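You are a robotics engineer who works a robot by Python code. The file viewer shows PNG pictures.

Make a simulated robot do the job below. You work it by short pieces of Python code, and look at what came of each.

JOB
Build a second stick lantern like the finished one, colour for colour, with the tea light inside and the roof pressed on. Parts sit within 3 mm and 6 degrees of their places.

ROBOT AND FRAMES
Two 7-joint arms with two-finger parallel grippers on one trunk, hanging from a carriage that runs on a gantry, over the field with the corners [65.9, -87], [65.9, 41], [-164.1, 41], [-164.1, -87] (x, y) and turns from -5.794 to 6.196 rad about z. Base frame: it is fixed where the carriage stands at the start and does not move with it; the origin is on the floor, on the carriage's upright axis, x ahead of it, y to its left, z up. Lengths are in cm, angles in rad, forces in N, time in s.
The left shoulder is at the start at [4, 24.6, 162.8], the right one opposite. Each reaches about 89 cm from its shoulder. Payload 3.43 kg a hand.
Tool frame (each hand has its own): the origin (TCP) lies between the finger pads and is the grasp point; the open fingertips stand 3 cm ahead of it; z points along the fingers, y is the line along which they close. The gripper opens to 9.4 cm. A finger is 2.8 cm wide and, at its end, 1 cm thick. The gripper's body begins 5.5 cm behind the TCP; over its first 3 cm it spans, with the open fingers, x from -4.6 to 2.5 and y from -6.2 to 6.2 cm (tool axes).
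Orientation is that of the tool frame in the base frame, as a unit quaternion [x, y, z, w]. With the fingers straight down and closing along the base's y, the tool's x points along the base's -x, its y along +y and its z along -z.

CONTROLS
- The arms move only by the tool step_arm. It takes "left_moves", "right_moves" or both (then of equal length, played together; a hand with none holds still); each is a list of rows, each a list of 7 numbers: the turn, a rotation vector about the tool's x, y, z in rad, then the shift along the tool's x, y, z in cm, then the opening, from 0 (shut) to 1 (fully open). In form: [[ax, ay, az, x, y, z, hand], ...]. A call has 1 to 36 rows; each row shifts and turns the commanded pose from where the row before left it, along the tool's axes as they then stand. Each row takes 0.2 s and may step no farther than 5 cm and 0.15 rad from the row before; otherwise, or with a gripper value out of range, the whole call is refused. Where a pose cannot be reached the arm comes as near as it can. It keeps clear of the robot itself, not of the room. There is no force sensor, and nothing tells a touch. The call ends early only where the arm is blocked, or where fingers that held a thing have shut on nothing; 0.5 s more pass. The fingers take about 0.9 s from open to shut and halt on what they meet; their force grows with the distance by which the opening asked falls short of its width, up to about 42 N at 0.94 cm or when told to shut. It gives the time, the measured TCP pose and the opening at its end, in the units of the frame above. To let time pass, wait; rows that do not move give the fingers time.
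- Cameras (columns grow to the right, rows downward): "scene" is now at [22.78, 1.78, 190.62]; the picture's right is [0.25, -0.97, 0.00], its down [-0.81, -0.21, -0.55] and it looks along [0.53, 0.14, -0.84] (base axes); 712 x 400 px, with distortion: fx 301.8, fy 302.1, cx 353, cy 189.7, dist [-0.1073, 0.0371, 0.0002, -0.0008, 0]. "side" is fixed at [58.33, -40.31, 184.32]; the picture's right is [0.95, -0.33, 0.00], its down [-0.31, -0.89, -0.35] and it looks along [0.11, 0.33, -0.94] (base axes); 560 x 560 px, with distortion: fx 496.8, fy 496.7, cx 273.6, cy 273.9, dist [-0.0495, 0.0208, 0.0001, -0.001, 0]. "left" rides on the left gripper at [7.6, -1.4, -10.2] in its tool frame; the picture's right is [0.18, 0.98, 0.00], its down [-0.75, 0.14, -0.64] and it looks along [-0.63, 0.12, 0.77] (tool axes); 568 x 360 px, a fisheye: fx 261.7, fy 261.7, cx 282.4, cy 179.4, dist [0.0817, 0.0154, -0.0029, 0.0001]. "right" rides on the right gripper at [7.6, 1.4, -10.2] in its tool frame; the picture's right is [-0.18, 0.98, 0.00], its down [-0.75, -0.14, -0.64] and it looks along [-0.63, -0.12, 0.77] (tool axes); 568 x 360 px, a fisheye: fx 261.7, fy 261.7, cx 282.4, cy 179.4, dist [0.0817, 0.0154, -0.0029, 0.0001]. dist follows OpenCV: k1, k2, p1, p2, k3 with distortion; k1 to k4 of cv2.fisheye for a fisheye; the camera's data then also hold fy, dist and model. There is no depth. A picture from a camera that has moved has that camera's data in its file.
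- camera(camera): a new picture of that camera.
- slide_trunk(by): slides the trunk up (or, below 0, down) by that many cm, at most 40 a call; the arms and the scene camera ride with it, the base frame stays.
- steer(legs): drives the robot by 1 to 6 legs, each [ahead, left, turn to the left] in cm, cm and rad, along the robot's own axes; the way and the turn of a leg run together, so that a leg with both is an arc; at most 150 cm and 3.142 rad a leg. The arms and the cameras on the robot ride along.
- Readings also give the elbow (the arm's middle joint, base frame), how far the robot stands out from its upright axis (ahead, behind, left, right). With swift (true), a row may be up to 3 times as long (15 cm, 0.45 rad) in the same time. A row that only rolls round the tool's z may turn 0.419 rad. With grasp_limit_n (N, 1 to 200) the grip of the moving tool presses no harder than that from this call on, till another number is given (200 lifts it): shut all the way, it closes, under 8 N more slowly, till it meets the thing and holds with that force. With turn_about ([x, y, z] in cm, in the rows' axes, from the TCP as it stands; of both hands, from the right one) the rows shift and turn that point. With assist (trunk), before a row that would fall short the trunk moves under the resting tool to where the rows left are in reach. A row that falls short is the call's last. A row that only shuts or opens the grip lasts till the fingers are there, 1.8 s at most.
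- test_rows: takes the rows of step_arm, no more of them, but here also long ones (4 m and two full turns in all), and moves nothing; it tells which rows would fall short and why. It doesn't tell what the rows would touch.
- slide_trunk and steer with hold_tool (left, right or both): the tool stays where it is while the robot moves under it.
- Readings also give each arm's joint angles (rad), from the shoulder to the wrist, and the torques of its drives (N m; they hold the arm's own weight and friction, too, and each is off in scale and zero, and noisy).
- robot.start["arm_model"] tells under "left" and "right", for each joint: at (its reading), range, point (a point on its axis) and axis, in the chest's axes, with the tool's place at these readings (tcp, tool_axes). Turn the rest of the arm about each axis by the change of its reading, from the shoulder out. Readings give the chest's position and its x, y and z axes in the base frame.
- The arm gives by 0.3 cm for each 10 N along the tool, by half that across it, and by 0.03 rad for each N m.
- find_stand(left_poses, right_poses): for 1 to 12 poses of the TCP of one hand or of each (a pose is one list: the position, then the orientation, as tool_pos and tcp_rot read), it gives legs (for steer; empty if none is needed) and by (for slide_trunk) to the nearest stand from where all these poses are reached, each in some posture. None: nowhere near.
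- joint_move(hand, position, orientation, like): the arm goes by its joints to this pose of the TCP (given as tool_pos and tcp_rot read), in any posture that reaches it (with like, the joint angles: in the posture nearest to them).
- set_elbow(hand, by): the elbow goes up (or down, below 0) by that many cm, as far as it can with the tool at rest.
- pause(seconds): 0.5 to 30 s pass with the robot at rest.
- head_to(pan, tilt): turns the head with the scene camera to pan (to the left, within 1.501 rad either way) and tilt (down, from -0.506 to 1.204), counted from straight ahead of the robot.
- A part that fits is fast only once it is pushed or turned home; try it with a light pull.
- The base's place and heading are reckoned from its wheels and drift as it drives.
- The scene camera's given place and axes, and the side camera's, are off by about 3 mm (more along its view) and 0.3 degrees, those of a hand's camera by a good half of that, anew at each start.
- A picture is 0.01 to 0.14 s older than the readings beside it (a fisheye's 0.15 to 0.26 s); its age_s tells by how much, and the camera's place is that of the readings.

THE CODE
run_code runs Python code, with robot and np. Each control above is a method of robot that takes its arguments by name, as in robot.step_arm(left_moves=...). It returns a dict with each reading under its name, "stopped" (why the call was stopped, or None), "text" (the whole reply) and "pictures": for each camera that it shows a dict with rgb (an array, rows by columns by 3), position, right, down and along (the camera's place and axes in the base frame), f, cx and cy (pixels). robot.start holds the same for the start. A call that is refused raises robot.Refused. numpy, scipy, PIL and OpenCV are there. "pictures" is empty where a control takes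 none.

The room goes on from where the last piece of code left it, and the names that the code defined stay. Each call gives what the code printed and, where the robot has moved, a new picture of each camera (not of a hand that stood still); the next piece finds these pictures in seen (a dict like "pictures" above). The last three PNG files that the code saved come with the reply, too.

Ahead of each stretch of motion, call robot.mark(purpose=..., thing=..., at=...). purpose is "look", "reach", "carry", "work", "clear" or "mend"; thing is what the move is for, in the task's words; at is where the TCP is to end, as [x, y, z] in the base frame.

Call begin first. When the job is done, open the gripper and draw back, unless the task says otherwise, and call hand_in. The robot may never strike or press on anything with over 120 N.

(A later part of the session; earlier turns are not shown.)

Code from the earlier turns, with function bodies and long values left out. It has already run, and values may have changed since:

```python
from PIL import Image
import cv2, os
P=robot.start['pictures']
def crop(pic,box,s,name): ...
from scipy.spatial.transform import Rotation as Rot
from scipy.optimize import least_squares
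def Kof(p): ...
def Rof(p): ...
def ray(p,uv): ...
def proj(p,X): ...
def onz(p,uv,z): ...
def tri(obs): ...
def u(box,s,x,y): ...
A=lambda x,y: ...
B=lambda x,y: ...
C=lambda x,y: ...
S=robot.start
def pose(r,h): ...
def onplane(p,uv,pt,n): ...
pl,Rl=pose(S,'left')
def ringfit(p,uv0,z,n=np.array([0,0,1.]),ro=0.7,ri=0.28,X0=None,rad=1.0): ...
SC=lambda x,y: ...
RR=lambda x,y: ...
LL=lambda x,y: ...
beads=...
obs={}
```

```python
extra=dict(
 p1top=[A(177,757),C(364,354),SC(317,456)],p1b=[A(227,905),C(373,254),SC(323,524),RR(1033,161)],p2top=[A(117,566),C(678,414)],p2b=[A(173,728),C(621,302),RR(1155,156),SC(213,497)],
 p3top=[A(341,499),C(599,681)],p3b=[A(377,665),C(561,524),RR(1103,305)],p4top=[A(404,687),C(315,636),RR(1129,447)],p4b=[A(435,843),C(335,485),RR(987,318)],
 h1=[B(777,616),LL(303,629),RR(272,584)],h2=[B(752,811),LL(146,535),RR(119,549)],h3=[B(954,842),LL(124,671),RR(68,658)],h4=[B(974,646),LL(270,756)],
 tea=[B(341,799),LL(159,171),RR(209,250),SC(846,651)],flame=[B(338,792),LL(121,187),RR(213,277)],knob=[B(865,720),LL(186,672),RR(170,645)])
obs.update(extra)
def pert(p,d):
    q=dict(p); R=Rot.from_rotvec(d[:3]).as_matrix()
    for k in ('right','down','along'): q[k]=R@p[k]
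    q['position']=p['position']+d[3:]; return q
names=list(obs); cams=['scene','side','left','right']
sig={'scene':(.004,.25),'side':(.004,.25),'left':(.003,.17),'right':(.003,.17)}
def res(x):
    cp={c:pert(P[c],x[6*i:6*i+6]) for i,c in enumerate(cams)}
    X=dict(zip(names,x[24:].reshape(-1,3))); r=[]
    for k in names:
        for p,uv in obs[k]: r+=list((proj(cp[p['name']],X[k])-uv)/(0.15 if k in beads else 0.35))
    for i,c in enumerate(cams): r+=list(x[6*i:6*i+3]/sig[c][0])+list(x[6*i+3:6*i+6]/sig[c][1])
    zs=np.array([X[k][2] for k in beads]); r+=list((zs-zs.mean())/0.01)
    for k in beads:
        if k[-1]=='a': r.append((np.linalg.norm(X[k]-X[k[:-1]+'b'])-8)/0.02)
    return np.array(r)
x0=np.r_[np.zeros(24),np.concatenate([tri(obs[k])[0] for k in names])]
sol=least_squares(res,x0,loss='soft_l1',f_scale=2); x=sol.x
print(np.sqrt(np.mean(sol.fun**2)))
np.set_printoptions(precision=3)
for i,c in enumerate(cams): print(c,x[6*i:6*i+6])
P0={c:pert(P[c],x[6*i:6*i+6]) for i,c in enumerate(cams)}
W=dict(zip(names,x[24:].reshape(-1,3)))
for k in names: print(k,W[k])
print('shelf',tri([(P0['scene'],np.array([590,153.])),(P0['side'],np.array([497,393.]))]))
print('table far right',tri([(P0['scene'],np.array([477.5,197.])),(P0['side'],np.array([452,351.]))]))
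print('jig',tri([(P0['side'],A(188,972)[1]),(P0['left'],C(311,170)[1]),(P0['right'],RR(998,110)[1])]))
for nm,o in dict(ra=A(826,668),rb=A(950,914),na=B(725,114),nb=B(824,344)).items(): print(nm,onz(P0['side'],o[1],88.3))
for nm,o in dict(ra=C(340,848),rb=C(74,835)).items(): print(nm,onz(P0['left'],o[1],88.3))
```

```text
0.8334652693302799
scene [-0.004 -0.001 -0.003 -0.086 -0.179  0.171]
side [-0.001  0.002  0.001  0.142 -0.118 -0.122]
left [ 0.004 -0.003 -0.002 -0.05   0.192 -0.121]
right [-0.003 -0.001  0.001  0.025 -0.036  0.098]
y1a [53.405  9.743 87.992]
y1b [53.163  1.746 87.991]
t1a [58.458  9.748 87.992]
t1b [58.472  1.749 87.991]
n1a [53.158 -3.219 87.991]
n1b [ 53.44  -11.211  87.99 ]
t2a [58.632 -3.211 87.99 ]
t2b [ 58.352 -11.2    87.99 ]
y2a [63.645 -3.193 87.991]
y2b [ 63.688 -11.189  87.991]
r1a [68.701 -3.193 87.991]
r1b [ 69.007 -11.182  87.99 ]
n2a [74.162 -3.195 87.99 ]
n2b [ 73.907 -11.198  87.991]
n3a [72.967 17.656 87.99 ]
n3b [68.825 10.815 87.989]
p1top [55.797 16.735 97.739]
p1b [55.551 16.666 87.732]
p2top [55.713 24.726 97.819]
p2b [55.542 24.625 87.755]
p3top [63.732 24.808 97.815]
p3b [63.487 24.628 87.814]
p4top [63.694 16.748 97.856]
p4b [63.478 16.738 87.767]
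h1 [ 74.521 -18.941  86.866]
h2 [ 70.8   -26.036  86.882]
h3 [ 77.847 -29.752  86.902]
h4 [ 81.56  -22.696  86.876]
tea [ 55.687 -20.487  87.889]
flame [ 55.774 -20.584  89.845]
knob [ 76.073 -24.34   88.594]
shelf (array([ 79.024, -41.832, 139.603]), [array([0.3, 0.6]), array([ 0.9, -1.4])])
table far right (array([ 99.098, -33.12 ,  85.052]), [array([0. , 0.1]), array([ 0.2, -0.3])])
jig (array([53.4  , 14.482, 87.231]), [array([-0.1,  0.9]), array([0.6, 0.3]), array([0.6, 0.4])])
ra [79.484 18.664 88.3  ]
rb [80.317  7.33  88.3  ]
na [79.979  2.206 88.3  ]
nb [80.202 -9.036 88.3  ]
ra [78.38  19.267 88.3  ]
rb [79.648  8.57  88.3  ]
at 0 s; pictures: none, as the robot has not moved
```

```python
AM=S['arm_model']
def fk(h,q,full=False):
    m=AM[h]; R=np.eye(3); t=np.zeros(3); pts=[]
    for i in range(7):
        a=np.array(m['axis'][i]); a=a/np.linalg.norm(a); p=np.array(m['point'][i]); pts.append(R@p+t)
        Ri=Rot.from_rotvec(a*(q[i]-m['at'][i])).as_matrix()
        t=t+R@(p-Ri@p); R=R@Ri
    out=R@np.array(m['tcp'])+t, R@np.array(m['tool_axes']).T
    return (*out,pts) if full else out
def ik(h,p,R,chest,q0=None):
    m=AM[h]; rg=np.array(m['range']); q0=np.array(m['at']) if q0 is None else q0
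    def f(q):
        a,b=fk(h,q); mg=np.maximum(0,0.3-np.minimum(q-rg[:,0],rg[:,1]-q))
        return np.r_[a+chest-p,30*Rot.from_matrix(b@R.T).as_rotvec(),0.03*(q-q0),0.5*mg]
    s=least_squares(f,np.clip(q0,rg[:,0]+.02,rg[:,1]-.02),bounds=(rg[:,0]+.01,rg[:,1]-.01))
    return s.x,np.linalg.norm(s.fun[:6]),np.minimum(s.x-rg[:,0],rg[:,1]-s.x).min()
RD=np.diag([-1.,1,-1])
def Rz(a): return Rot.from_rotvec([0,0,np.radians(a)]).as_matrix()
def Rx(a): return Rot.from_rotvec([np.radians(a),0,0]).as_matrix()
def Ry(a): return Rot.from_rotvec([0,np.radians(a),0]).as_matrix()
def D(a): return Rz(a)@RD     # a=90: tool x along -y
Lp=[([58.5,5.7,89.5],D(90)),([53.3,-7.2,89.5],D(90)),([74,-7.2,89.5],D(90)),([55.5,20,102],D(90)),([55.5,20,90],D(90)),([63.5,20,90],D(90)),([59.5,24.6,102],D(0)),([59.5,16.6,92],D(0)),([62,3,105],Rx(-45)@D(0))]
Rp=[([80,9.5,89.5],D(96)),([80,-7,89.5],D(90)),([55.7,-20.5,89.5],D(0)),([76,-24.3,90],D(-28)),([59.5,20.6,90.5],D(0)),([59.5,20.6,103],D(0)),([65.6,1,105],Rx(45)@D(0))]
for ch in [(24,7,135),(28,8,140),(32,8,143),(30,8,138)]:
    print(ch)
    for h,PP in (('left',Lp),('right',Rp)):
        for p,R in PP:
            q,e,mg=ik(h,np.array(p),R,np.array(ch)); print('  ',h,p,np.round(q,2),round(e,2),round(mg,2),np.round(fk(h,q,True)[2][3]+ch))
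pq=lambda p,R:[float(v) for v in list(p)+list(Rot.from_matrix(R).as_quat())]
print(robot.find_stand(left_poses=[pq(*a) for a in Lp],right_poses=[pq(*a) for a in Rp]))
```

```text
(24, 7, 135)
   left [58.5, 5.7, 89.5] [ 0.04 -0.01 -0.73  1.82  0.07 -1.86  2.24] 0.0 0.15 [ 32.  29. 101.]
   left [53.3, -7.2, 89.5] [ 0.17 -0.17 -1.08  1.59  0.29 -1.82  2.37] 0.0 0.18 [ 35.  23. 103.]
   left [74, -7.2, 89.5] [ 0.69 -0.39 -0.51  0.76 -0.8  -1.5   2.99] 0.49 0.01 [ 50.  17. 113.]
   left [55.5, 20, 102] [-0.23  0.1  -0.39  2.37  0.   -2.    1.97] 4.94 0.01 [ 23.  34. 101.]
   left [55.5, 20, 90] [-0.23  0.11 -0.4   2.12  0.02 -1.87  1.96] 0.0 0.14 [ 23.  34. 101.]
   left [63.5, 20, 90] [-0.03  0.02 -0.33  1.91  0.04 -1.88  1.87] 0.0 0.13 [ 30.  31. 101.]
   left [59.5, 24.6, 102] [-0.17  0.04 -0.22  2.3   0.   -2.    0.22] 5.13 0.01 [ 25.  32. 101.]
   left [59.5, 16.6, 92] [-0.09  0.02 -0.42  2.03 -0.04 -1.94  0.46] 0.0 0.07 [ 28.  31. 101.]
   left [62, 3, 105] [-0.02 -0.39 -0.42  2.06  0.88 -2.   -0.38] 1.27 0.01 [ 30.  18. 104.]
   right [80, 9.5, 89.5] [ 0.85 -0.21 -0.44  0.63 -1.17 -1.36 -0.07] 0.0 0.19 [ 55.  -9. 116.]
   right [80, -7, 89.5] [ 0.44 -0.11 -0.06  1.28 -0.44 -1.74 -1.04] 0.0 0.26 [ 45. -14. 106.]
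   right [55.7, -20.5, 89.5] [-0.32 -0.03  0.1   2.16 -0.   -1.84 -0.1 ] 0.0 0.17 [ 20. -17. 102.]
   right [76, -24.3, 90] [ 0.29  0.05  0.11  1.52  0.06 -1.81  0.31] 0.0 0.2 [ 41. -20. 103.]
   right [59.5, 20.6, 90.5] [ 0.25 -0.23 -0.96  1.48  0.33 -1.82  0.65] 0.0 0.18 [ 38.  -8. 104.]
   right [59.5, 20.6, 103] [ 0.26 -0.31 -0.84  1.68  0.   -2.    0.88] 3.42 0.01 [ 38.  -5. 105.]
   right [65.6, 1, 105] [ 0.01 -0.39 -0.18  2.08  0.77 -2.   -0.48] 5.5 0.01 [ 31.  -4. 104.]
(28, 8, 140)
   left [58.5, 5.7, 89.5] [ 0.02  0.06 -0.9   1.76  0.33 -1.73  2.15] 0.0 0.28 [ 35.  32. 106.]
   left [53.3, -7.2, 89.5] [ 0.12 -0.15 -1.17  1.5   0.39 -1.7   2.36] 0.0 0.25 [ 37.  25. 107.]
   left [74, -7.2, 89.5] [ 0.53 -0.38 -0.63  0.84 -0.41 -1.48  2.7 ] 0.0 0.02 [ 50.  18. 115.]
   left [55.5, 20, 102] [-0.29  0.15 -0.47  2.36  0.   -2.    2.06] 1.33 0.01 [ 25.  36. 107.]
   left [55.5, 20, 90] [-0.29  0.25 -0.58  2.07  0.29 -1.71  1.9 ] 0.0 0.3 [ 25.  39. 107.]
   left [63.5, 20, 90] [-0.13  0.1  -0.45  1.89  0.19 -1.74  1.84] 0.0 0.27 [ 31.  35. 106.]
   left [59.5, 24.6, 102] [-0.26  0.07 -0.27  2.31  0.   -2.    0.28] 1.59 0.01 [ 26.  34. 107.]
   left [59.5, 16.6, 92] [-0.2   0.08 -0.47  2.   -0.11 -1.79  0.58] 0.0 0.22 [ 28.  34. 106.]
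   left [62, 3, 105] [-0.09 -0.32 -0.51  2.03  1.19 -1.97 -0.64] 0.0 0.03 [ 32.  21. 108.]
   right [80, 9.5, 89.5] [ 0.68 -0.15 -0.49  0.81 -1.13 -1.36 -0.08] 0.0 0.25 [ 55. -10. 116.]
   right [80, -7, 89.5] [ 0.32 -0.07 -0.05  1.31 -0.64 -1.66 -0.87] 0.0 0.33 [ 46. -14. 109.]
   right [55.7, -20.5, 89.5] [-0.45 -0.08  0.16  2.12 -0.03 -1.66 -0.15] 0.0 0.32 [ 20. -14. 108.]
   right [76, -24.3, 90] [ 0.16  0.04  0.12  1.55  0.16 -1.71  0.2 ] 0.0 0.3 [ 40. -18. 107.]
   right [59.5, 20.6, 90.5] [ 0.15 -0.16 -1.    1.49  0.28 -1.71  0.73] 0.0 0.24 [ 39.  -9. 108.]
   right [59.5, 20.6, 103] [ 0.17 -0.22 -0.92  1.75  0.   -2.    0.93] 1.13 0.01 [ 39.  -7. 108.]
   right [65.6, 1, 105] [-0.12 -0.39 -0.14  2.11  0.81 -2.   -0.63] 3.83 0.01 [ 31.  -3. 109.]
(32, 8, 143)
   left [58.5, 5.7, 89.5] [-0.01  0.11 -1.05  1.74  0.61 -1.65  2.01] 0.0 0.35 [ 37.  34. 109.]
   left [53.3, -7.2, 89.5] [ 0.07 -0.13 -1.26  1.48  0.47 -1.62  2.37] 0.0 0.28 [ 39.  25. 110.]
   left [74, -7.2, 89.5] [ 0.42 -0.34 -0.72  0.93 -0.35 -1.46  2.7 ] 0.0 0.06 [ 51.  19. 115.]
   left [55.5, 20, 102] [-0.38  0.22 -0.52  2.38 -0.02 -1.94  2.15] 0.0 0.07 [ 26.  39. 111.]
   left [55.5, 20, 90] [-0.35  0.32 -0.68  2.06  0.45 -1.59  1.85] 0.0 0.41 [ 27.  41. 111.]
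   left [63.5, 20, 90] [-0.2   0.17 -0.55  1.9   0.42 -1.65  1.72] 0.0 0.36 [ 32.  37. 109.]
   left [59.5, 24.6, 102] [-0.38  0.09 -0.28  2.34 -0.06 -1.95  0.35] 0.0 0.05 [ 26.  35. 110.]
   left [59.5, 16.6, 92] [-0.3   0.11 -0.46  2.01 -0.32 -1.69  0.78] 0.0 0.31 [ 29.  35. 110.]
   left [62, 3, 105] [-0.25 -0.35 -0.52  2.07  1.23 -1.88 -0.78] 0.0 0.05 [ 31.  20. 112.]
   right [80, 9.5, 89.5] [ 0.44 -0.14 -0.45  1.05 -0.85 -1.48 -0.36] 0.0 0.26 [ 53. -10. 114.]
   right [80, -7, 89.5] [ 0.21 -0.04 -0.09  1.39 -0.65 -1.61 -0.83] 0.0 0.36 [ 46. -15. 111.]
   right [55.7, -20.5, 89.5] [-0.57 -0.1   0.16  2.11  0.01 -1.53 -0.2 ] 0.0 0.3 [ 20. -14. 113.]
   right [76, -24.3, 90] [ 0.04  0.02  0.15  1.61  0.17 -1.65  0.18] 0.0 0.36 [ 40. -18. 109.]
   right [59.5, 20.6, 90.5] [ 0.09 -0.12 -1.07  1.5   0.27 -1.65  0.81] 0.0 0.28 [ 40. -10. 110.]
   right [59.5, 20.6, 103] [ 0.14 -0.15 -1.05  1.79  0.12 -1.98  0.94] 0.0 0.02 [ 42.  -9. 110.]
   right [65.6, 1, 105] [-0.23 -0.39 -0.14  2.14  0.87 -2.   -0.75] 2.49 0.01 [ 32.  -3. 112.]
(30, 8, 138)
   left [58.5, 5.7, 89.5] [-0.03  0.08 -0.88  1.86  0.14 -1.78  2.32] 0.0 0.22 [ 35.  33. 104.]
   left [53.3, -7.2, 89.5] [ 0.11 -0.13 -1.21  1.59  0.32 -1.76  2.47] 0.0 0.25 [ 39.  25. 105.]
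   left [74, -7.2, 89.5] [ 0.42 -0.37 -0.68  1.05 -0.16 -1.6   2.49] 0.0 0.03 [ 49.  19. 111.]
   left [55.5, 20, 102] [-0.34  0.19 -0.5   2.45  0.   -2.    2.1 ] 2.29 0.01 [ 25.  38. 105.]
   left [55.5, 20, 90] [-0.35  0.24 -0.54  2.17  0.11 -1.74  2.05] 0.0 0.26 [ 25.  39. 106.]
   left [63.5, 20, 90] [-0.18  0.1  -0.43  1.99  0.08 -1.79  1.93] 0.0 0.22 [ 31.  35. 104.]
   left [59.5, 24.6, 102] [-0.32  0.1  -0.29  2.4   0.   -2.    0.3 ] 2.61 0.01 [ 26.  35. 105.]
   left [59.5, 16.6, 92] [-0.23  0.11 -0.51  2.09 -0.07 -1.84  0.6 ] 0.0 0.17 [ 29.  35. 104.]
   left [62, 3, 105] [-0.11 -0.26 -0.59  2.13  1.17 -1.99 -0.52] 0.0 0.02 [ 33.  22. 106.]
   right [80, 9.5, 89.5] [ 0.37 -0.21 -0.43  1.23 -0.24 -1.66 -0.97] 0.0 0.2 [ 49.  -8. 108.]
   right [80, -7, 89.5] [ 0.24 -0.09 -0.07  1.48 -0.45 -1.74 -1.04] 0.0 0.27 [ 45. -13. 106.]
   right [55.7, -20.5, 89.5] [-0.51 -0.09  0.16  2.22 -0.02 -1.7  -0.17] 0.0 0.29 [ 20. -14. 107.]
   right [76, -24.3, 90] [ 0.1   0.03  0.16  1.67  0.07 -1.78  0.26] 0.0 0.23 [ 41. -18. 105.]
   right [59.5, 20.6, 90.5] [ 0.13 -0.13 -1.03  1.59  0.22 -1.78  0.82] 0.0 0.23 [ 40.  -9. 105.]
   right [59.5, 20.6, 103] [ 0.14 -0.2  -0.96  1.82 -0.   -2.    0.97] 2.72 0.01 [ 40.  -7. 106.]
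   right [65.6, 1, 105] [-0.2  -0.39 -0.2   2.22  0.75 -2.   -0.55] 4.39 0.01 [ 31.  -3. 107.]
{'stopped': None, 'text': 'legs: [[52.5, 7.5, 0.0], [0.0, 0.0, -0.262]]\nby: -10.0', 'legs': [[52.5, 7.5, 0.0], [0.0, 0.0, -0.262]], 'by': -10.0, 'pictures': {}}
at 0 s; pictures: scene, side
```

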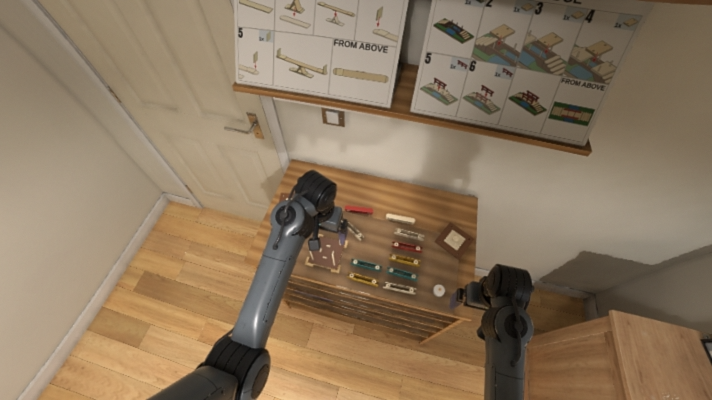

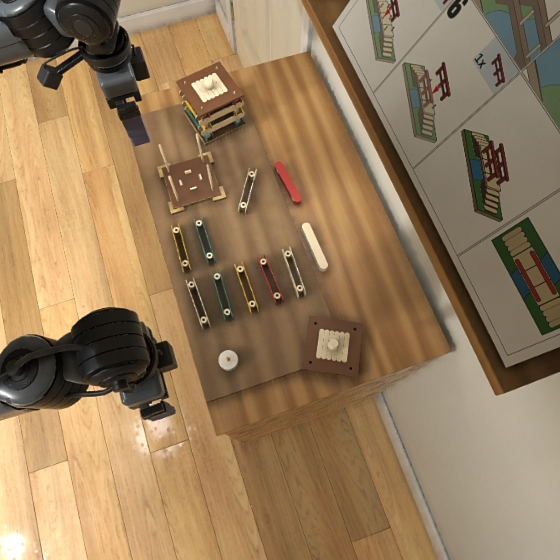

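```python
Lp[-1]=([73,2,102],D(90)); Rp[-1]=([70.7,-1.6,99.7],Ry(-90)@D(90))
print(Ry(-90)@D(90))
for ch in [(32,7,144),(34,7,146),(36,7,147),(36,5,148),(38,7,149),(40,7,150)]:
    out=[]
    for h,PP in (('left',Lp),('right',Rp)):
        for p,R in PP:
            q,e,mg=ik(h,np.array(p),R,np.array(ch)); out.append(f"{mg:.2f}/{q[3]:.1f}"+('!' if e>.05 else ''))
    print(ch,' '.join(out))
print(q)
```

```text
[[-0. -0.  1.]
 [-1.  0.  0.]
 [-0. -1. -0.]]
(32, 7, 144) 0.38/1.7 0.29/1.5 0.08/0.9 0.11/2.4 0.45/2.0 0.39/1.9 0.09/2.3 0.35/2.0 0.10/1.6 0.26/1.0 0.37/1.4 0.32/2.1 0.38/1.6 0.26/1.4 0.06/1.7 0.56/1.7
(34, 7, 146) 0.45/1.7 0.29/1.4 0.10/0.9 0.16/2.4 0.52/2.0 0.46/1.9 0.17/2.3 0.42/2.0 0.14/1.6 0.27/1.0 0.40/1.4 0.31/2.1 0.40/1.6 0.27/1.4 0.10/1.7 0.51/1.6
(36, 7, 147) 0.49/1.7 0.29/1.4 0.12/1.0 0.15/2.4 0.53/2.0 0.50/1.9 0.18/2.3 0.46/2.0 0.16/1.7 0.29/1.1 0.42/1.4 0.30/2.1 0.39/1.6 0.29/1.4 0.12/1.8 0.48/1.6
(36, 5, 148) 0.49/1.7 0.29/1.4 0.16/1.0 0.17/2.3 0.55/2.0 0.52/1.8 0.20/2.3 0.50/2.0 0.18/1.7 0.27/1.0 0.43/1.4 0.37/2.0 0.38/1.6 0.24/1.3 0.16/1.7 0.42/1.5
(38, 7, 149) 0.30/1.6 0.29/1.4 0.13/1.0 0.19/2.3 0.30/1.9 0.51/1.8 0.21/2.3 0.53/2.0 0.20/1.7 0.30/1.1 0.46/1.4 0.31/2.0 0.37/1.6 0.29/1.4 0.17/1.7 0.42/1.5
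(40, 7, 150) 0.30/1.6 0.28/1.3 0.15/1.0 0.20/2.3 0.30/1.9 0.46/1.8 0.21/2.3 0.57/1.9 0.22/1.7 0.33/1.2 0.48/1.4 0.31/2.0 0.35/1.6 0.29/1.4 0.20/1.7 0.38/1.5
[-0.363  0.209 -0.979  1.476  1.091  0.4   -1.258]
at 0 s; pictures: none, as the robot has not moved
```

```python
from scipy.spatial.transform import Slerp
cmd={h:[*pose(S,h),9.4] for h in ('left','right')}
LOG=[]; last=S
def wp(p,R=None,g=None,v=20,b=3.0): return dict(p=np.array(p,float),R=R,g=g,v=v,b=b)
def plan(h,wps,acc=45.):
    p,R,g=cmd[h]; Ps=[p];Rs=[R];Gs=[g]
    for w in wps:
        Ps.append(w['p']);Rs.append(Rs[-1] if w['R'] is None else w['R']);Gs.append(Gs[-1] if w['g'] is None else w['g'])
    Ps=np.array(Ps);n=len(wps);L=np.linalg.norm(np.diff(Ps,axis=0),axis=1)+1e-9
    s=np.linspace(0,n,300*n+1); X=np.array([np.interp(s,range(n+1),Ps[:,k]) for k in range(3)]).T
    for i in range(1,n):
        b=wps[i-1]['b']
        if b<=0: continue
        a0=min(b/L[i-1],.5);a1=min(b/L[i],.5); m=(s>i-a0)&(s<i+a1)
        t=np.where(s[m]<i,.5*(s[m]-i+a0)/a0,.5+.5*(s[m]-i)/a1)[:,None]
        X[m]=(1-t)**2*(Ps[i]+(Ps[i-1]-Ps[i])*a0)+2*t*(1-t)*Ps[i]+t*t*(Ps[i]+(Ps[i+1]-Ps[i])*a1)
    sl=Slerp(range(n+1),Rot.from_matrix(Rs)); Q=sl(s)
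    dl=np.linalg.norm(np.diff(X,axis=0),axis=1); da=(Q[:-1].inv()*Q[1:]).magnitude()
    d=np.maximum(np.maximum(dl,da*20/0.70),1e-7)
    vm=np.array([wps[min(int(a),n-1)]['v'] for a in s],float); vm[0]=vm[-1]=0.3
    for i in range(len(d)): vm[i+1]=min(vm[i+1],np.sqrt(vm[i]**2+2*acc*d[i]))
    for i in range(len(d)-1,-1,-1): vm[i]=min(vm[i],np.sqrt(vm[i+1]**2+2*acc*d[i]))
    T=np.r_[0,np.cumsum(2*d/(vm[1:]+vm[:-1]))]; N=max(1,int(np.ceil(T[-1]/.2)))
    ss=np.interp(np.linspace(0,T[-1],N+1)[1:],T,s)
    return [[np.array([np.interp(a,s,X[:,k]) for k in range(3)]),sl(min(a,n)).as_matrix(),float(np.interp(a,range(n+1),Gs))] for a in ss]
def torows(h,tr):
    p,R,g=cmd[h]; rows=[]
    for p2,R2,g2 in tr:
        rows.append([float(v) for v in [*Rot.from_matrix(R.T@R2).as_rotvec(),*(R.T@(p2-p)),np.clip(g2/9.4,0,1)]]); p,R=p2,R2
    return rows
def report(r,hs=('left','right')):
    global last; last=r
    print('t',r['time'],'stopped',r['stopped'],'chest',r['chest position'])
    for h in hs:
        p,R=pose(r,h); print(' ',h,p,'err',p-cmd[h][0],'rot',Rot.from_matrix(R@cmd[h][1].T).as_rotvec(),'gap',r[h+'_finger_gap'],'q',np.round(r[h+'_joint angles'],2))
def go(left=None,right=None,test=False,**kw):
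    trs={h:t for h,t in (('left',left),('right',right)) if t}
    N=max(len(t) for t in trs.values())
    trs={h:t+[t[-1]]*(N-len(t)) for h,t in trs.items()}
    args={h+'_moves':torows(h,t) for h,t in trs.items()}
    if test: print(N,robot.test_rows(**args)['text']); return
    r=robot.step_arm(**args,**kw)
    for h,t in trs.items(): cmd[h]=list(t[-1])
    report(r,list(trs)); LOG.append((r,{h:list(c) for h,c in cmd.items()})); return r
def mark(purpose,thing,at): robot.mark(purpose=purpose,thing=thing,at=[round(float(v),1) for v in at])
mark('reach','teal stick rail',[58.5,5.7,89.5])
r=robot.slide_trunk(by=-14.8); print(r['text'])
for h in cmd: cmd[h][:2]=pose(r,h)
tl=plan('left',[wp([57,9,104.5],D(62),5.5),wp([58.5,5.7,101.5],D(90),3.8)])
tr=plan('right',[wp([55.7,-20.5,98],D(0),6.0)])
go(tl,tr,test=True)
```

```text
time: 2.4
left_tool_pos: [53.86, 17.47, 104.63]
left_tcp_rot: [0.0, 1.0, 0.0, 0.001]
left_finger_gap: 9.4
left_joint angles: [0.358, -0.105, -0.005, 1.466, -0.363, -1.841, 0.393]
left_joint torques: [16.99, -2.56, -1.7, 6.72, -0.09, -0.03, 0.02]
left_elbow: [18.38, 21.02, 117.43]
right_tool_pos: [45.73, -24.34, 98.88]
right_tcp_rot: [0.0, 1.0, -0.001, 0.0]
right_finger_gap: 9.39
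right_joint angles: [0.075, 0.0, -0.007, 1.677, -0.002, -1.752, 0.009]
right_joint torques: [11.73, -0.58, 0.14, 9.14, -0.01, 0.13, 0.03]
right_elbow: [9.89, -24.61, 114.5]
trunk travel left (down, up): [-63.3, 14.8]
robot x, y, heading: [-0.09, 0.01, -0.003]
stands out: [58.9, 9.4, 30.9, 30.5]
chest position: [0.04, -0.02, 148.01]
chest axes: [[1.0, 0.0, 0.0], [0.0, 1.0, 0.0], [0.0, 0.0, 1.0]]
head pan, tilt: [0.257, 0.993]
14 every row is in reach
at 2 s; pictures: scene, right, left, side
```

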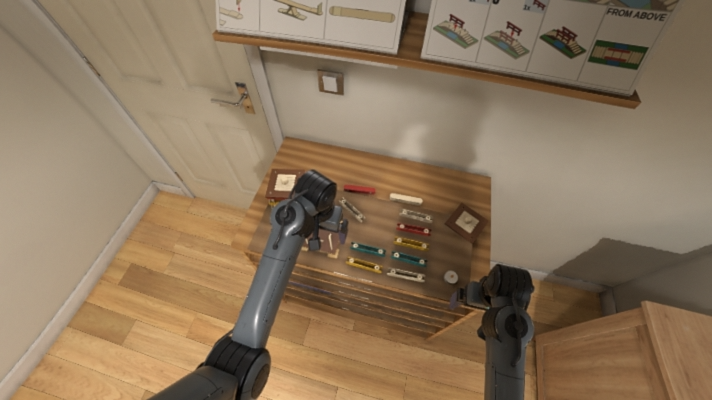

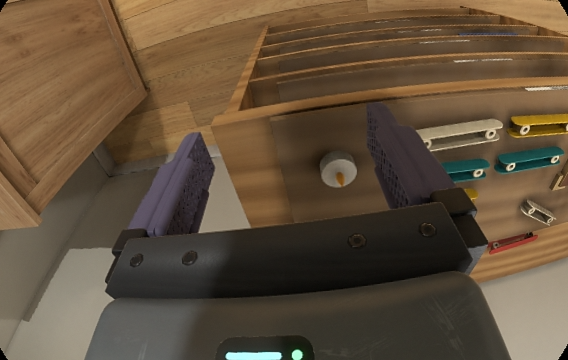

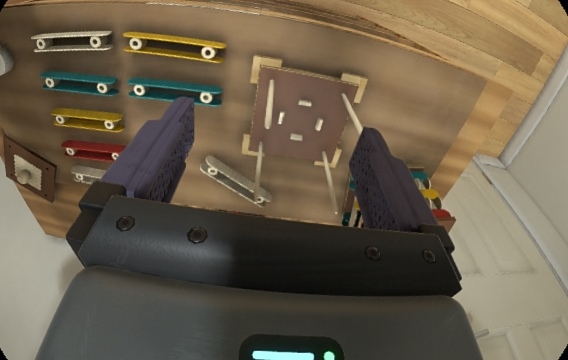

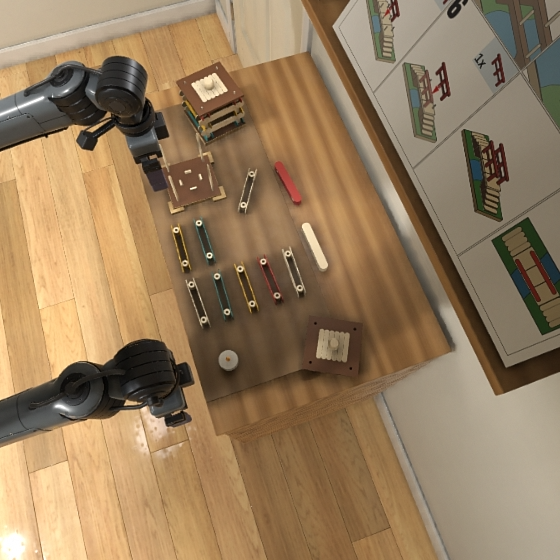

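```python
SH=[]   # all shots: dict(pic, reading)
def keep(pics,r,tag):
    for k,p in pics.items():
        p=dict(p); p['name']=k; p['tag']=tag; p['r']={a:b for a,b in r.items() if a not in('pictures','text','arm_model')}; p['cmd']={h:list(c) for h,c in cmd.items()}; SH.append(p)
def shot(tag,name): return [p for p in SH if p['tag']==tag and p['name']==name][-1]
keep(P,S,'s0'); keep(seen,r,'s1')
def snap(tag,cs,n=3):
    for c in cs:
        rs=[robot.camera(camera=c) for i in range(n)]
        p=dict(rs[-1]['pictures'][c]); p['rgb']=np.mean([np.asarray(a['pictures'][c]['rgb'],float) for a in rs],0)
        keep({c:p},rs[-1] if 'left_tool_pos' in rs[-1] else last,tag)
    return rs[-1]
def rel(p):
    t,R=pose(p['r'],p['name']); return (p['position']-t)@R,(Rof(p)@R)
for t in('s0','s1'):
    for h in('left','right'): print(t,h,*rel(shot(t,h)))
r=go(tl,tr); print(r['pictures'].keys())
rr=snap('s2',['left','right']); print(rr['text'])
for h in('left','right'): print(h,*rel(shot('s2',h)))
crop(shot('s1','left'),(190,40,390,230),5,'a.png')
```

```text
s0 left [  7.429  -1.46  -10.345] [[ 0.186  0.983  0.   ]
 [-0.755  0.143 -0.64 ]
 [-0.629  0.119  0.768]]
s0 right [  7.84    1.25  -10.113] [[-0.184  0.983 -0.002]
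 [-0.754 -0.143 -0.641]
 [-0.63  -0.117  0.767]]
s1 left [  7.719  -1.7   -10.355] [[ 0.185  0.983  0.   ]
 [-0.753  0.141 -0.642]
 [-0.631  0.119  0.766]]
s1 right [  7.7     1.429 -10.313] [[-0.184  0.983 -0.   ]
 [-0.754 -0.141 -0.641]
 [-0.63  -0.118  0.767]]
t 5.4 stopped None chest [0.05, -0.02, 148.01]
  left [ 58.5    5.63 101.34] err [ 0.   -0.07 -0.16] rot [0.001 0.001 0.   ] gap 3.93 q [ 0.58 -0.21 -0.34  1.    0.42 -1.61  1.56]
  right [ 55.88 -20.62  97.99] err [ 0.18 -0.12 -0.01] rot [ 0.    -0.004 -0.002] gap 5.95 q [ 0.39 -0.03 -0.08  1.25  0.02 -1.63  0.06]
dict_keys([])
taken
left [  7.645  -1.375 -10.403] [[ 0.185  0.983 -0.   ]
 [-0.755  0.142 -0.64 ]
 [-0.629  0.119  0.769]]
right [  7.701   1.355 -10.381] [[-0.182  0.983  0.001]
 [-0.755 -0.139 -0.641]
 [-0.63  -0.117  0.768]]
at 5 s; pictures: scene, right, left, side, a.png
```

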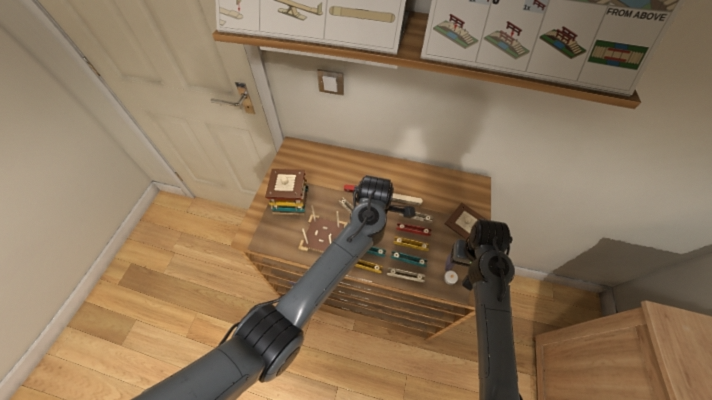

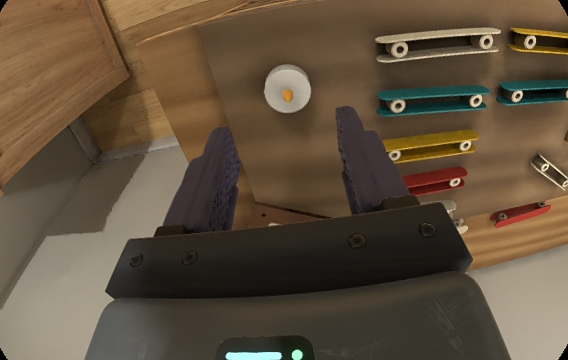

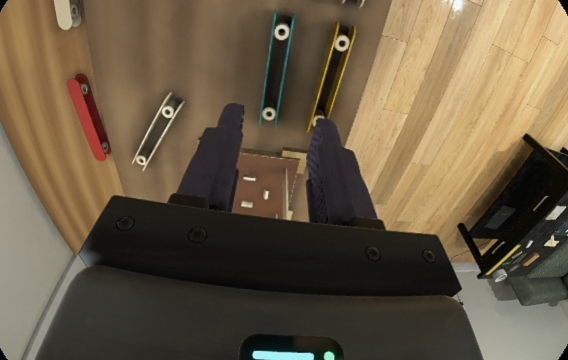

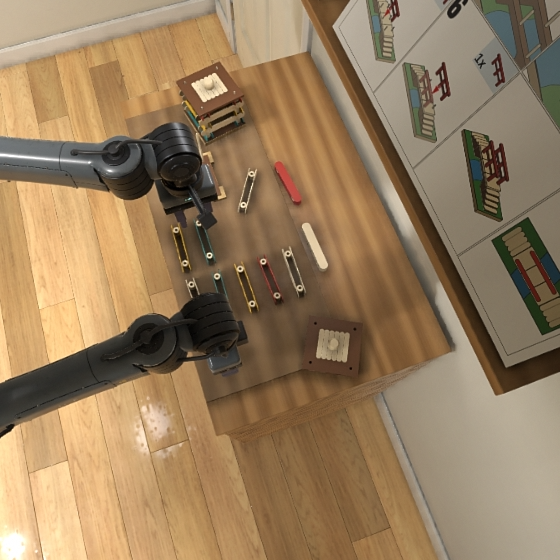

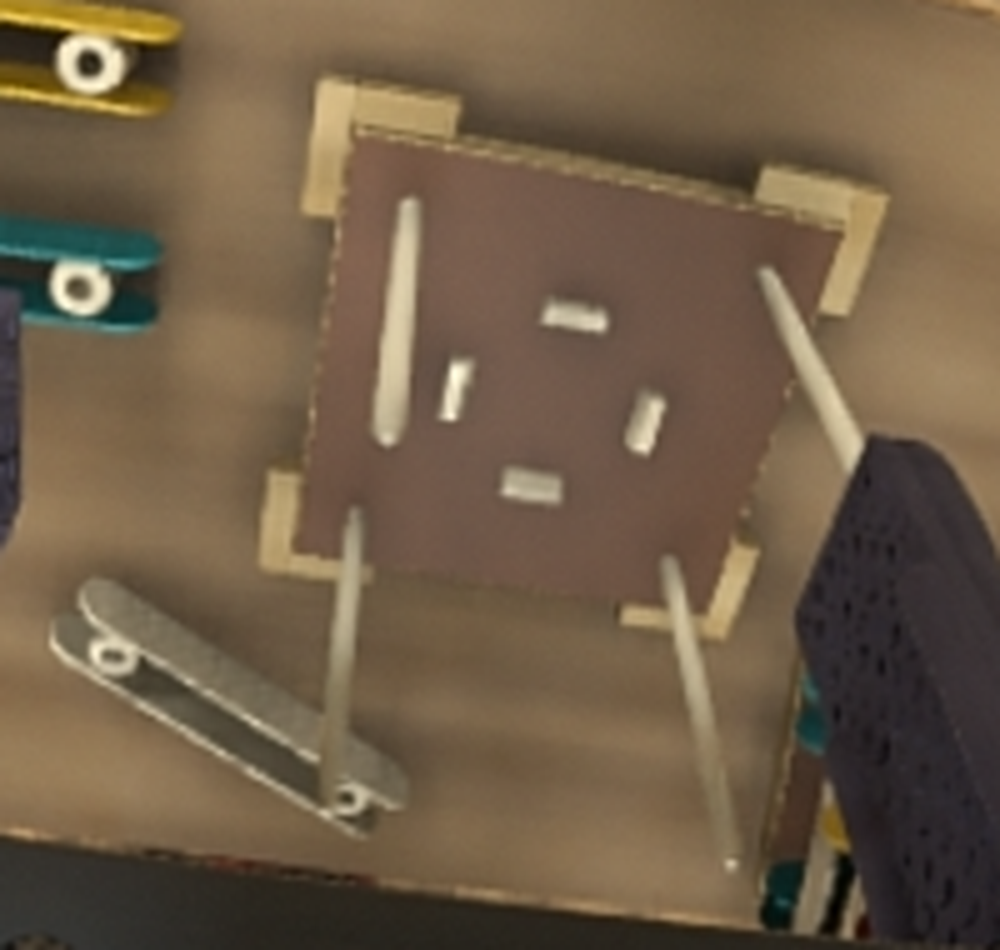

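```python
keep({k:seen[k] for k in('scene','side')},last,'s2')
r=robot.steer(legs=[[36,5.6,0]],hold_tool='both'); report(r); print(r['text'])
r=robot.head_to(pan=0.257,tilt=1.2); report(r)
snap('s3',['left','right','scene','side'])
```

```text
t 13.3 stopped None chest [35.8, 5.63, 147.94]
  left [ 58.27   5.62 101.4 ] err [-0.23 -0.08 -0.1 ] rot [-0.001  0.001 -0.004] gap 3.93 q [ 0.06  0.28 -1.2   2.05  0.6  -1.85  2.2 ]
  right [ 55.6  -20.66  97.93] err [-0.1  -0.16 -0.07] rot [ 0.004 -0.002 -0.004] gap 5.95 q [-0.72 -0.07  0.07  2.28  0.   -1.55 -0.11]
time: 13.3
left_tool_pos: [58.27, 5.62, 101.4]
left_tcp_rot: [-0.706, 0.709, 0.0, -0.001]
left_finger_gap: 3.93
left_joint angles: [0.058, 0.283, -1.204, 2.046, 0.604, -1.847, 2.199]
left_joint torques: [5.28, -4.45, 1.31, 7.14, -0.07, -0.03, 0.06]
left_elbow: [42.87, 36.71, 114.71]
right_tool_pos: [55.6, -20.66, 97.93]
right_tcp_rot: [0.002, 1.0, 0.002, 0.001]
right_finger_gap: 5.95
right_joint angles: [-0.723, -0.066, 0.073, 2.281, 0.005, -1.553, -0.106]
right_joint torques: [-2.88, -0.7, 0.36, 9.51, -0.05, 0.14, 0.04]
right_elbow: [19.82, -16.9, 120.69]
trunk travel left (down, up): [-63.3, 14.8]
robot x, y, heading: [35.68, 5.66, -0.003]
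stands out: [28.2, 23.0, 38.3, 31.0]
chest position: [35.8, 5.63, 147.94]
chest axes: [[1.0, -0.004, -0.0002], [0.004, 1.0, 0.0001], [0.0002, -0.0001, 1.0]]
head pan, tilt: [0.257, 0.993]
t 14.4 stopped None chest [35.82, 5.63, 147.94]
  left [ 58.3    5.61 101.41] err [-0.2  -0.09 -0.09] rot [-0.001  0.001 -0.004] gap 3.93 q [ 0.06  0.28 -1.2   2.05  0.6  -1.85  2.2 ]
  right [ 55.65 -20.67  97.94] err [-0.05 -0.17 -0.06] rot [ 0.004 -0.004 -0.004] gap 5.95 q [-0.72 -0.07  0.07  2.28  0.   -1.55 -0.1 ]
at 14 s; pictures: scene, side
```

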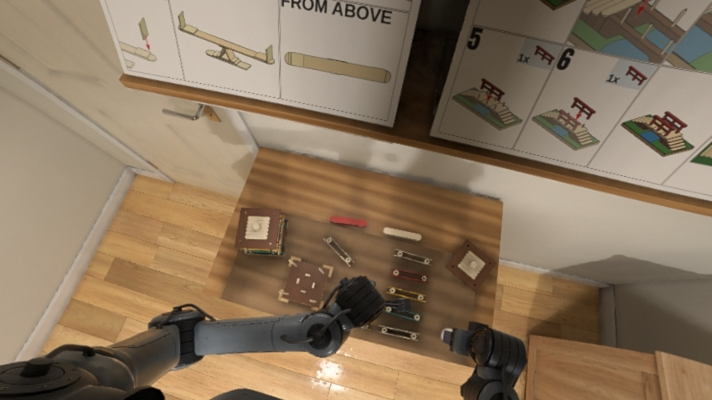

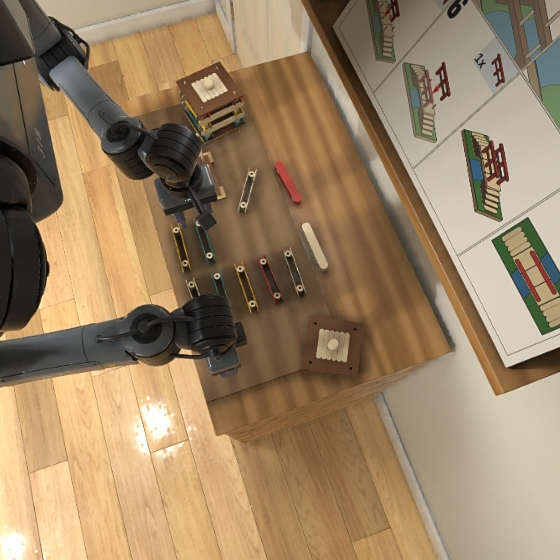

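```python
def fkw(r,h):
    p,R=fk(h,np.array(r[h+'_joint angles'])); Cx=np.array(r['chest axes']).T
    return Cx@p+np.array(r['chest position']),Cx@R
for p in SH:
    if p['name'] in('left','right'):
        h=p['name']; a,Ra=pose(p['r'],h); b,Rb=fkw(p['r'],h)
        print(p['tag'],h,'read-fk',a-b,Rot.from_matrix(Ra@Rb.T).as_rotvec(),'cam in fk',(p['position']-b)@Rb,'cam in read',(p['position']-a)@Ra)
def show(p,name,box=None,s=3,pts=None,gain=1.0):
    a=np.clip(np.asarray(p['rgb'],float)*gain,0,255).astype(np.uint8)
    box=box or (0,0,a.shape[1],a.shape[0])
    im=np.array(Image.fromarray(a).crop(box).resize(((box[2]-box[0])*s,(box[3]-box[1])*s),Image.BICUBIC))
    for k,uv in (pts or {}).items():
        c=(np.array(uv)-box[:2]+.5)*s-.5
        if not np.all(np.isfinite(c)) or np.abs(c).max()>5000: continue
        c=tuple(int(round(v)) for v in c); cv2.drawMarker(im,c,(0,255,0),cv2.MARKER_CROSS,7,1)
        if not str(k).startswith('_'): cv2.putText(im,str(k),(c[0]+12,c[1]-8),0,.45,(0,255,255),1)
    Image.fromarray(im).save(name)
for nm,(t,h) in zip('abc',[('s1','left'),('s3','left'),('s3','right')]):
    p=shot(t,h); show(p,nm+'.png',(0,0,568,240),3,{k:proj(p,W[k]) for k in W},1.2)
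```

```text
s0 right read-fk [0.076 0.068 0.011] [-0.002 -0.     0.002] cam in fk [  7.769   1.322 -10.12 ] cam in read [  7.84    1.25  -10.113]
s0 left read-fk [-0.043 -0.008  0.01 ] [ 0.001 -0.001 -0.   ] cam in fk [  7.486  -1.477 -10.344] cam in read [  7.429  -1.46  -10.345]
s1 right read-fk [-0.051  0.03  -0.015] [-0.001 -0.    -0.   ] cam in fk [  7.752   1.472 -10.295] cam in read [  7.7     1.429 -10.313]
s1 left read-fk [-0.08   0.126 -0.138] [ 0.002  0.    -0.001] cam in fk [  7.8    -1.587 -10.215] cam in read [  7.719  -1.7   -10.355]
s2 left read-fk [-0.032 -0.055 -0.027] [ 0.002  0.001 -0.002] cam in fk [  7.719  -1.338 -10.363] cam in read [  7.645  -1.375 -10.403]
s2 right read-fk [-0.01  -0.029 -0.016] [-0.001 -0.002 -0.003] cam in fk [  7.728   1.355 -10.348] cam in read [  7.701   1.355 -10.381]
s3 left read-fk [ 0.007 -0.098  0.172] [-0.001  0.     0.001] cam in fk [  7.9    -1.553 -10.487] cam in read [  7.808  -1.539 -10.311]
s3 right read-fk [ 0.04  -0.04   0.099] [ 0.003 -0.002 -0.002] cam in fk [  7.648   1.441 -10.307] cam in read [  7.675   1.5   -10.215]
at 14 s; pictures: a.png, b.png, c.png
```

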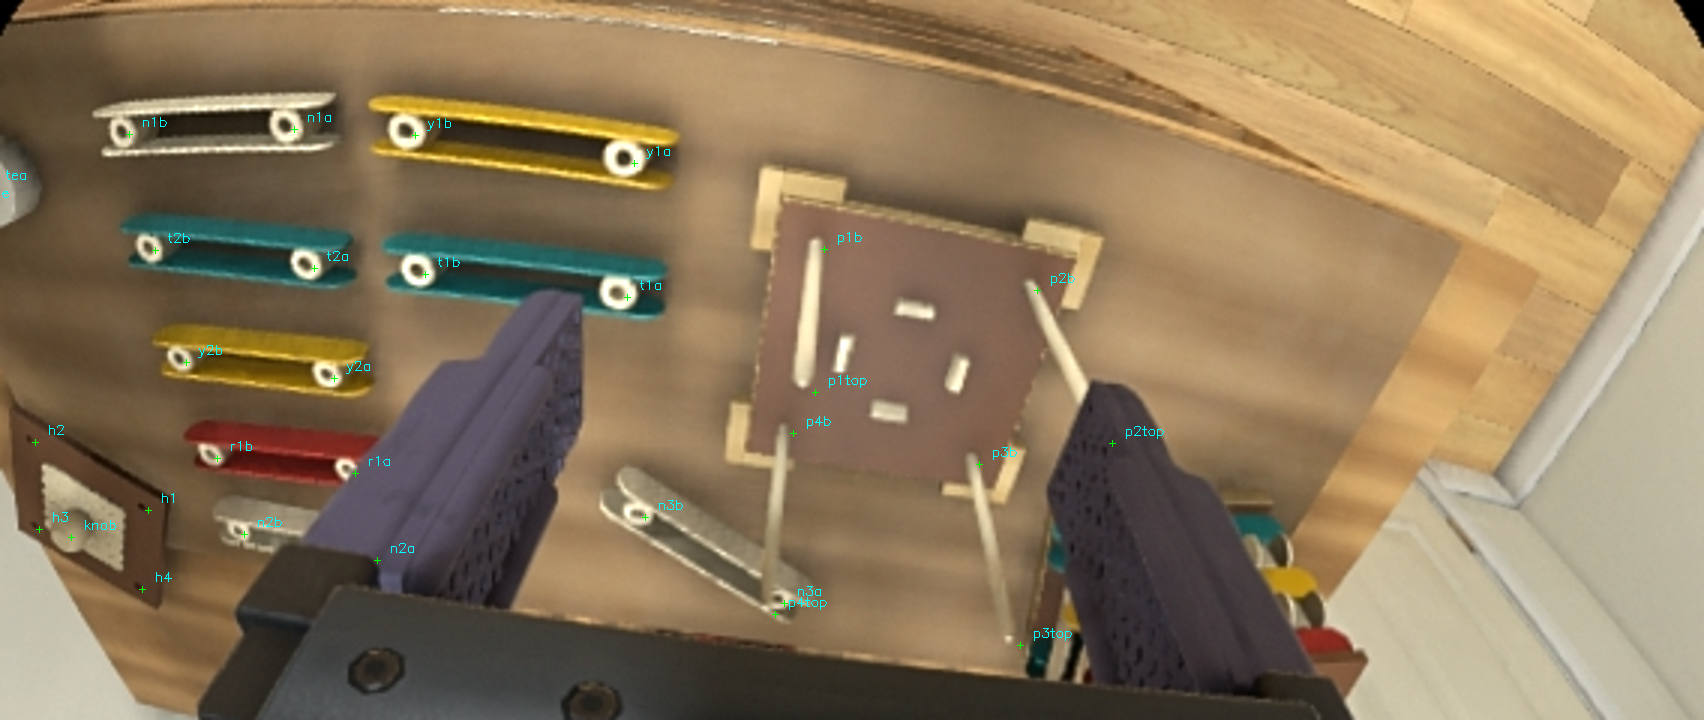

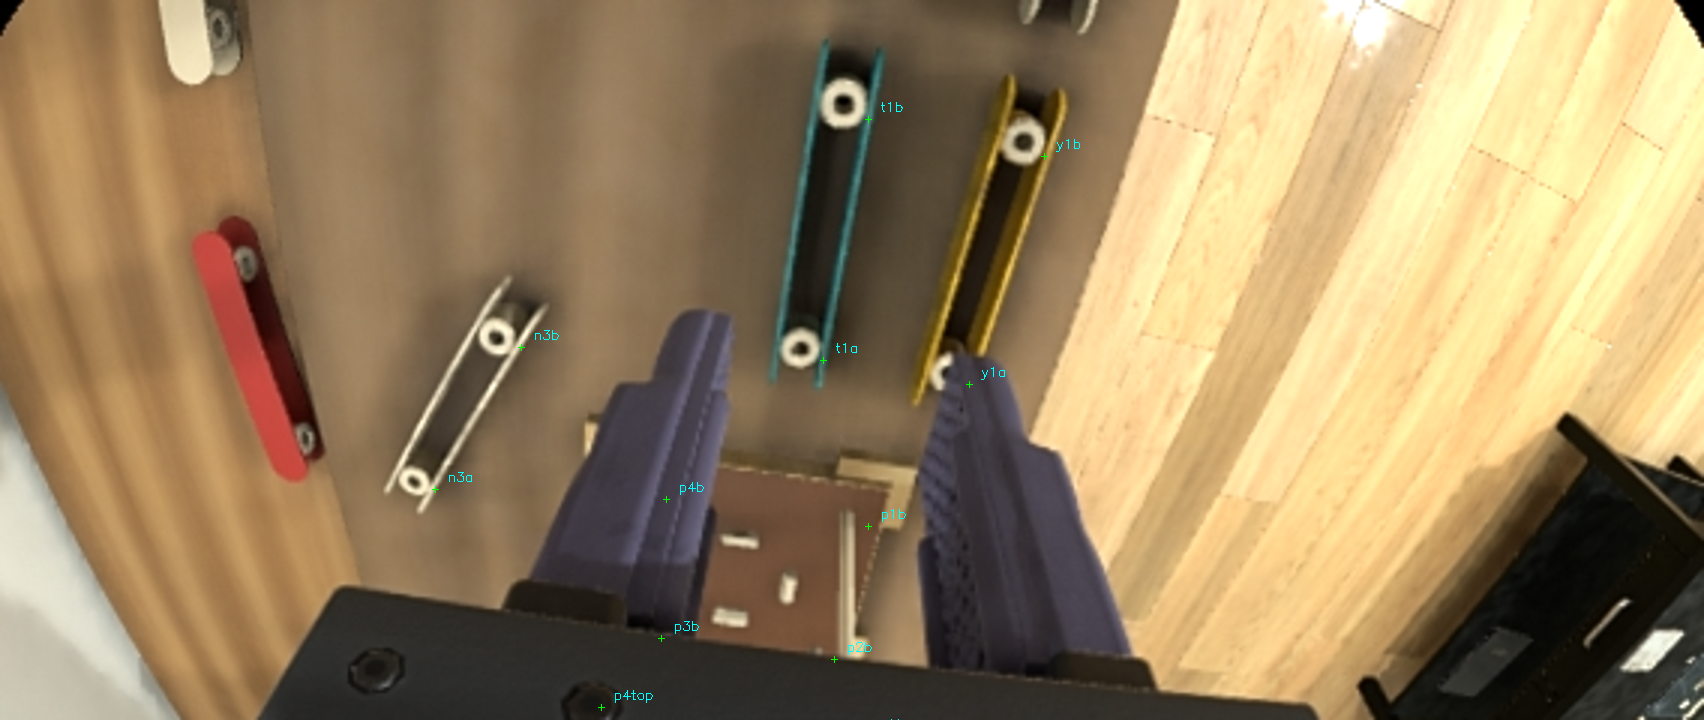

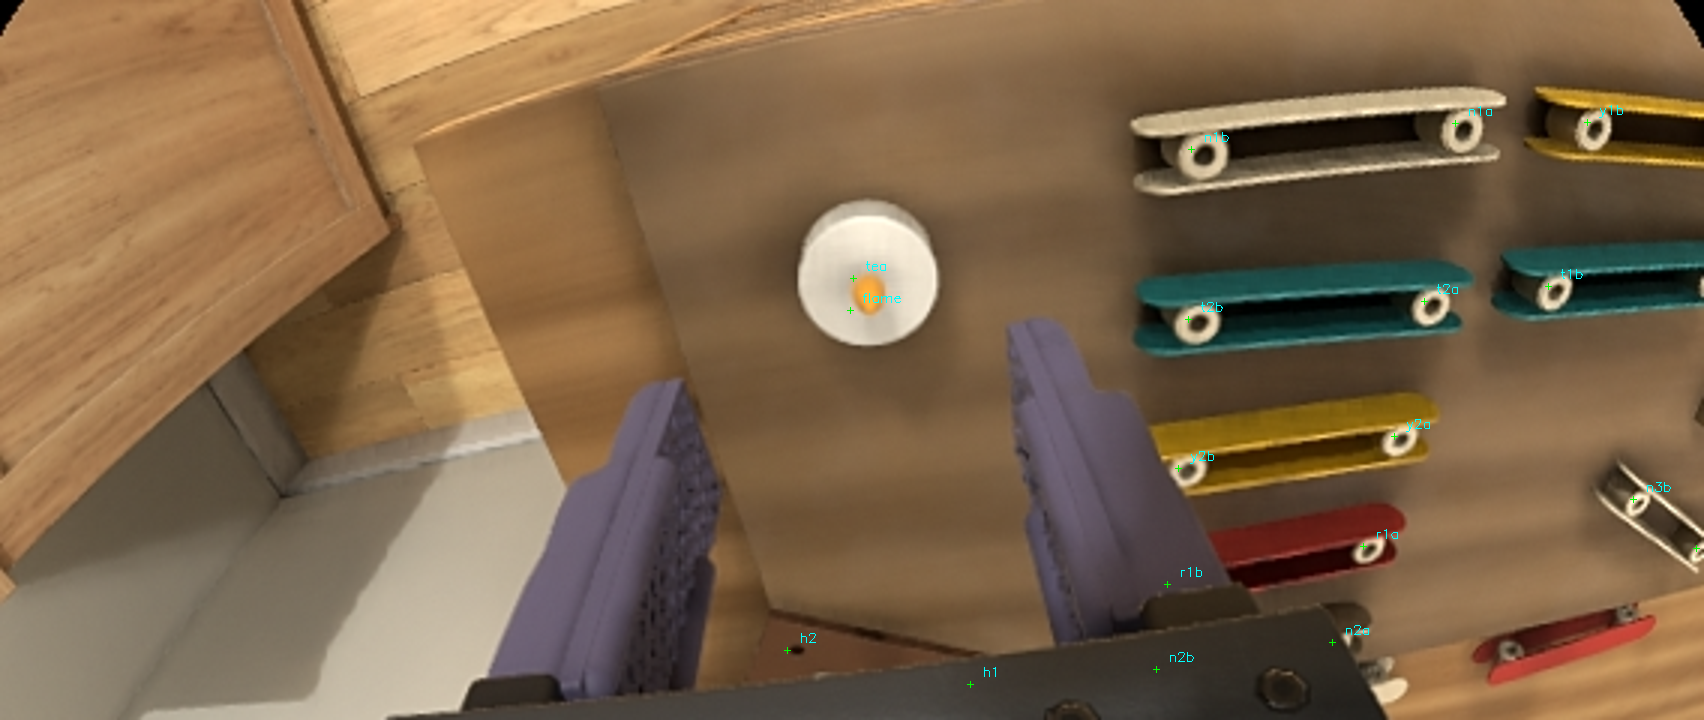

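```python
def darkspot(p,uv,rad):
    g=np.asarray(p['rgb'],float).mean(2); c=np.array(uv,float)
    for i in range(4):
        ys,xs=np.mgrid[int(c[1])-rad-3:int(c[1])+rad+5,int(c[0])-rad-3:int(c[0])+rad+5]; r=np.hypot(xs-c[0],ys-c[1]); v=g[ys,xs]
        bg=np.median(v[(r>rad)&(r<rad+2)]); w=np.clip(bg-v-3,0,None)*(r<=rad); c=np.array([(w*xs).sum(),(w*ys).sum()])/w.sum()
    return c
ims=[]
for h in('left','right'):
    a=np.mean([np.asarray(shot(t,h)['rgb'],float) for t in('s0','s1','s2','s3')],0)
    show({'rgb':a},h+'.png',(70,190,480,300),4,None,2.5)
show(shot('s1','right'),'c.png',(280,90,568,270),5,{k:proj(shot('s1','right'),W[k]) for k in W},1.3)
```

```text
at 14 s; pictures: left.png, right.png, c.png
```

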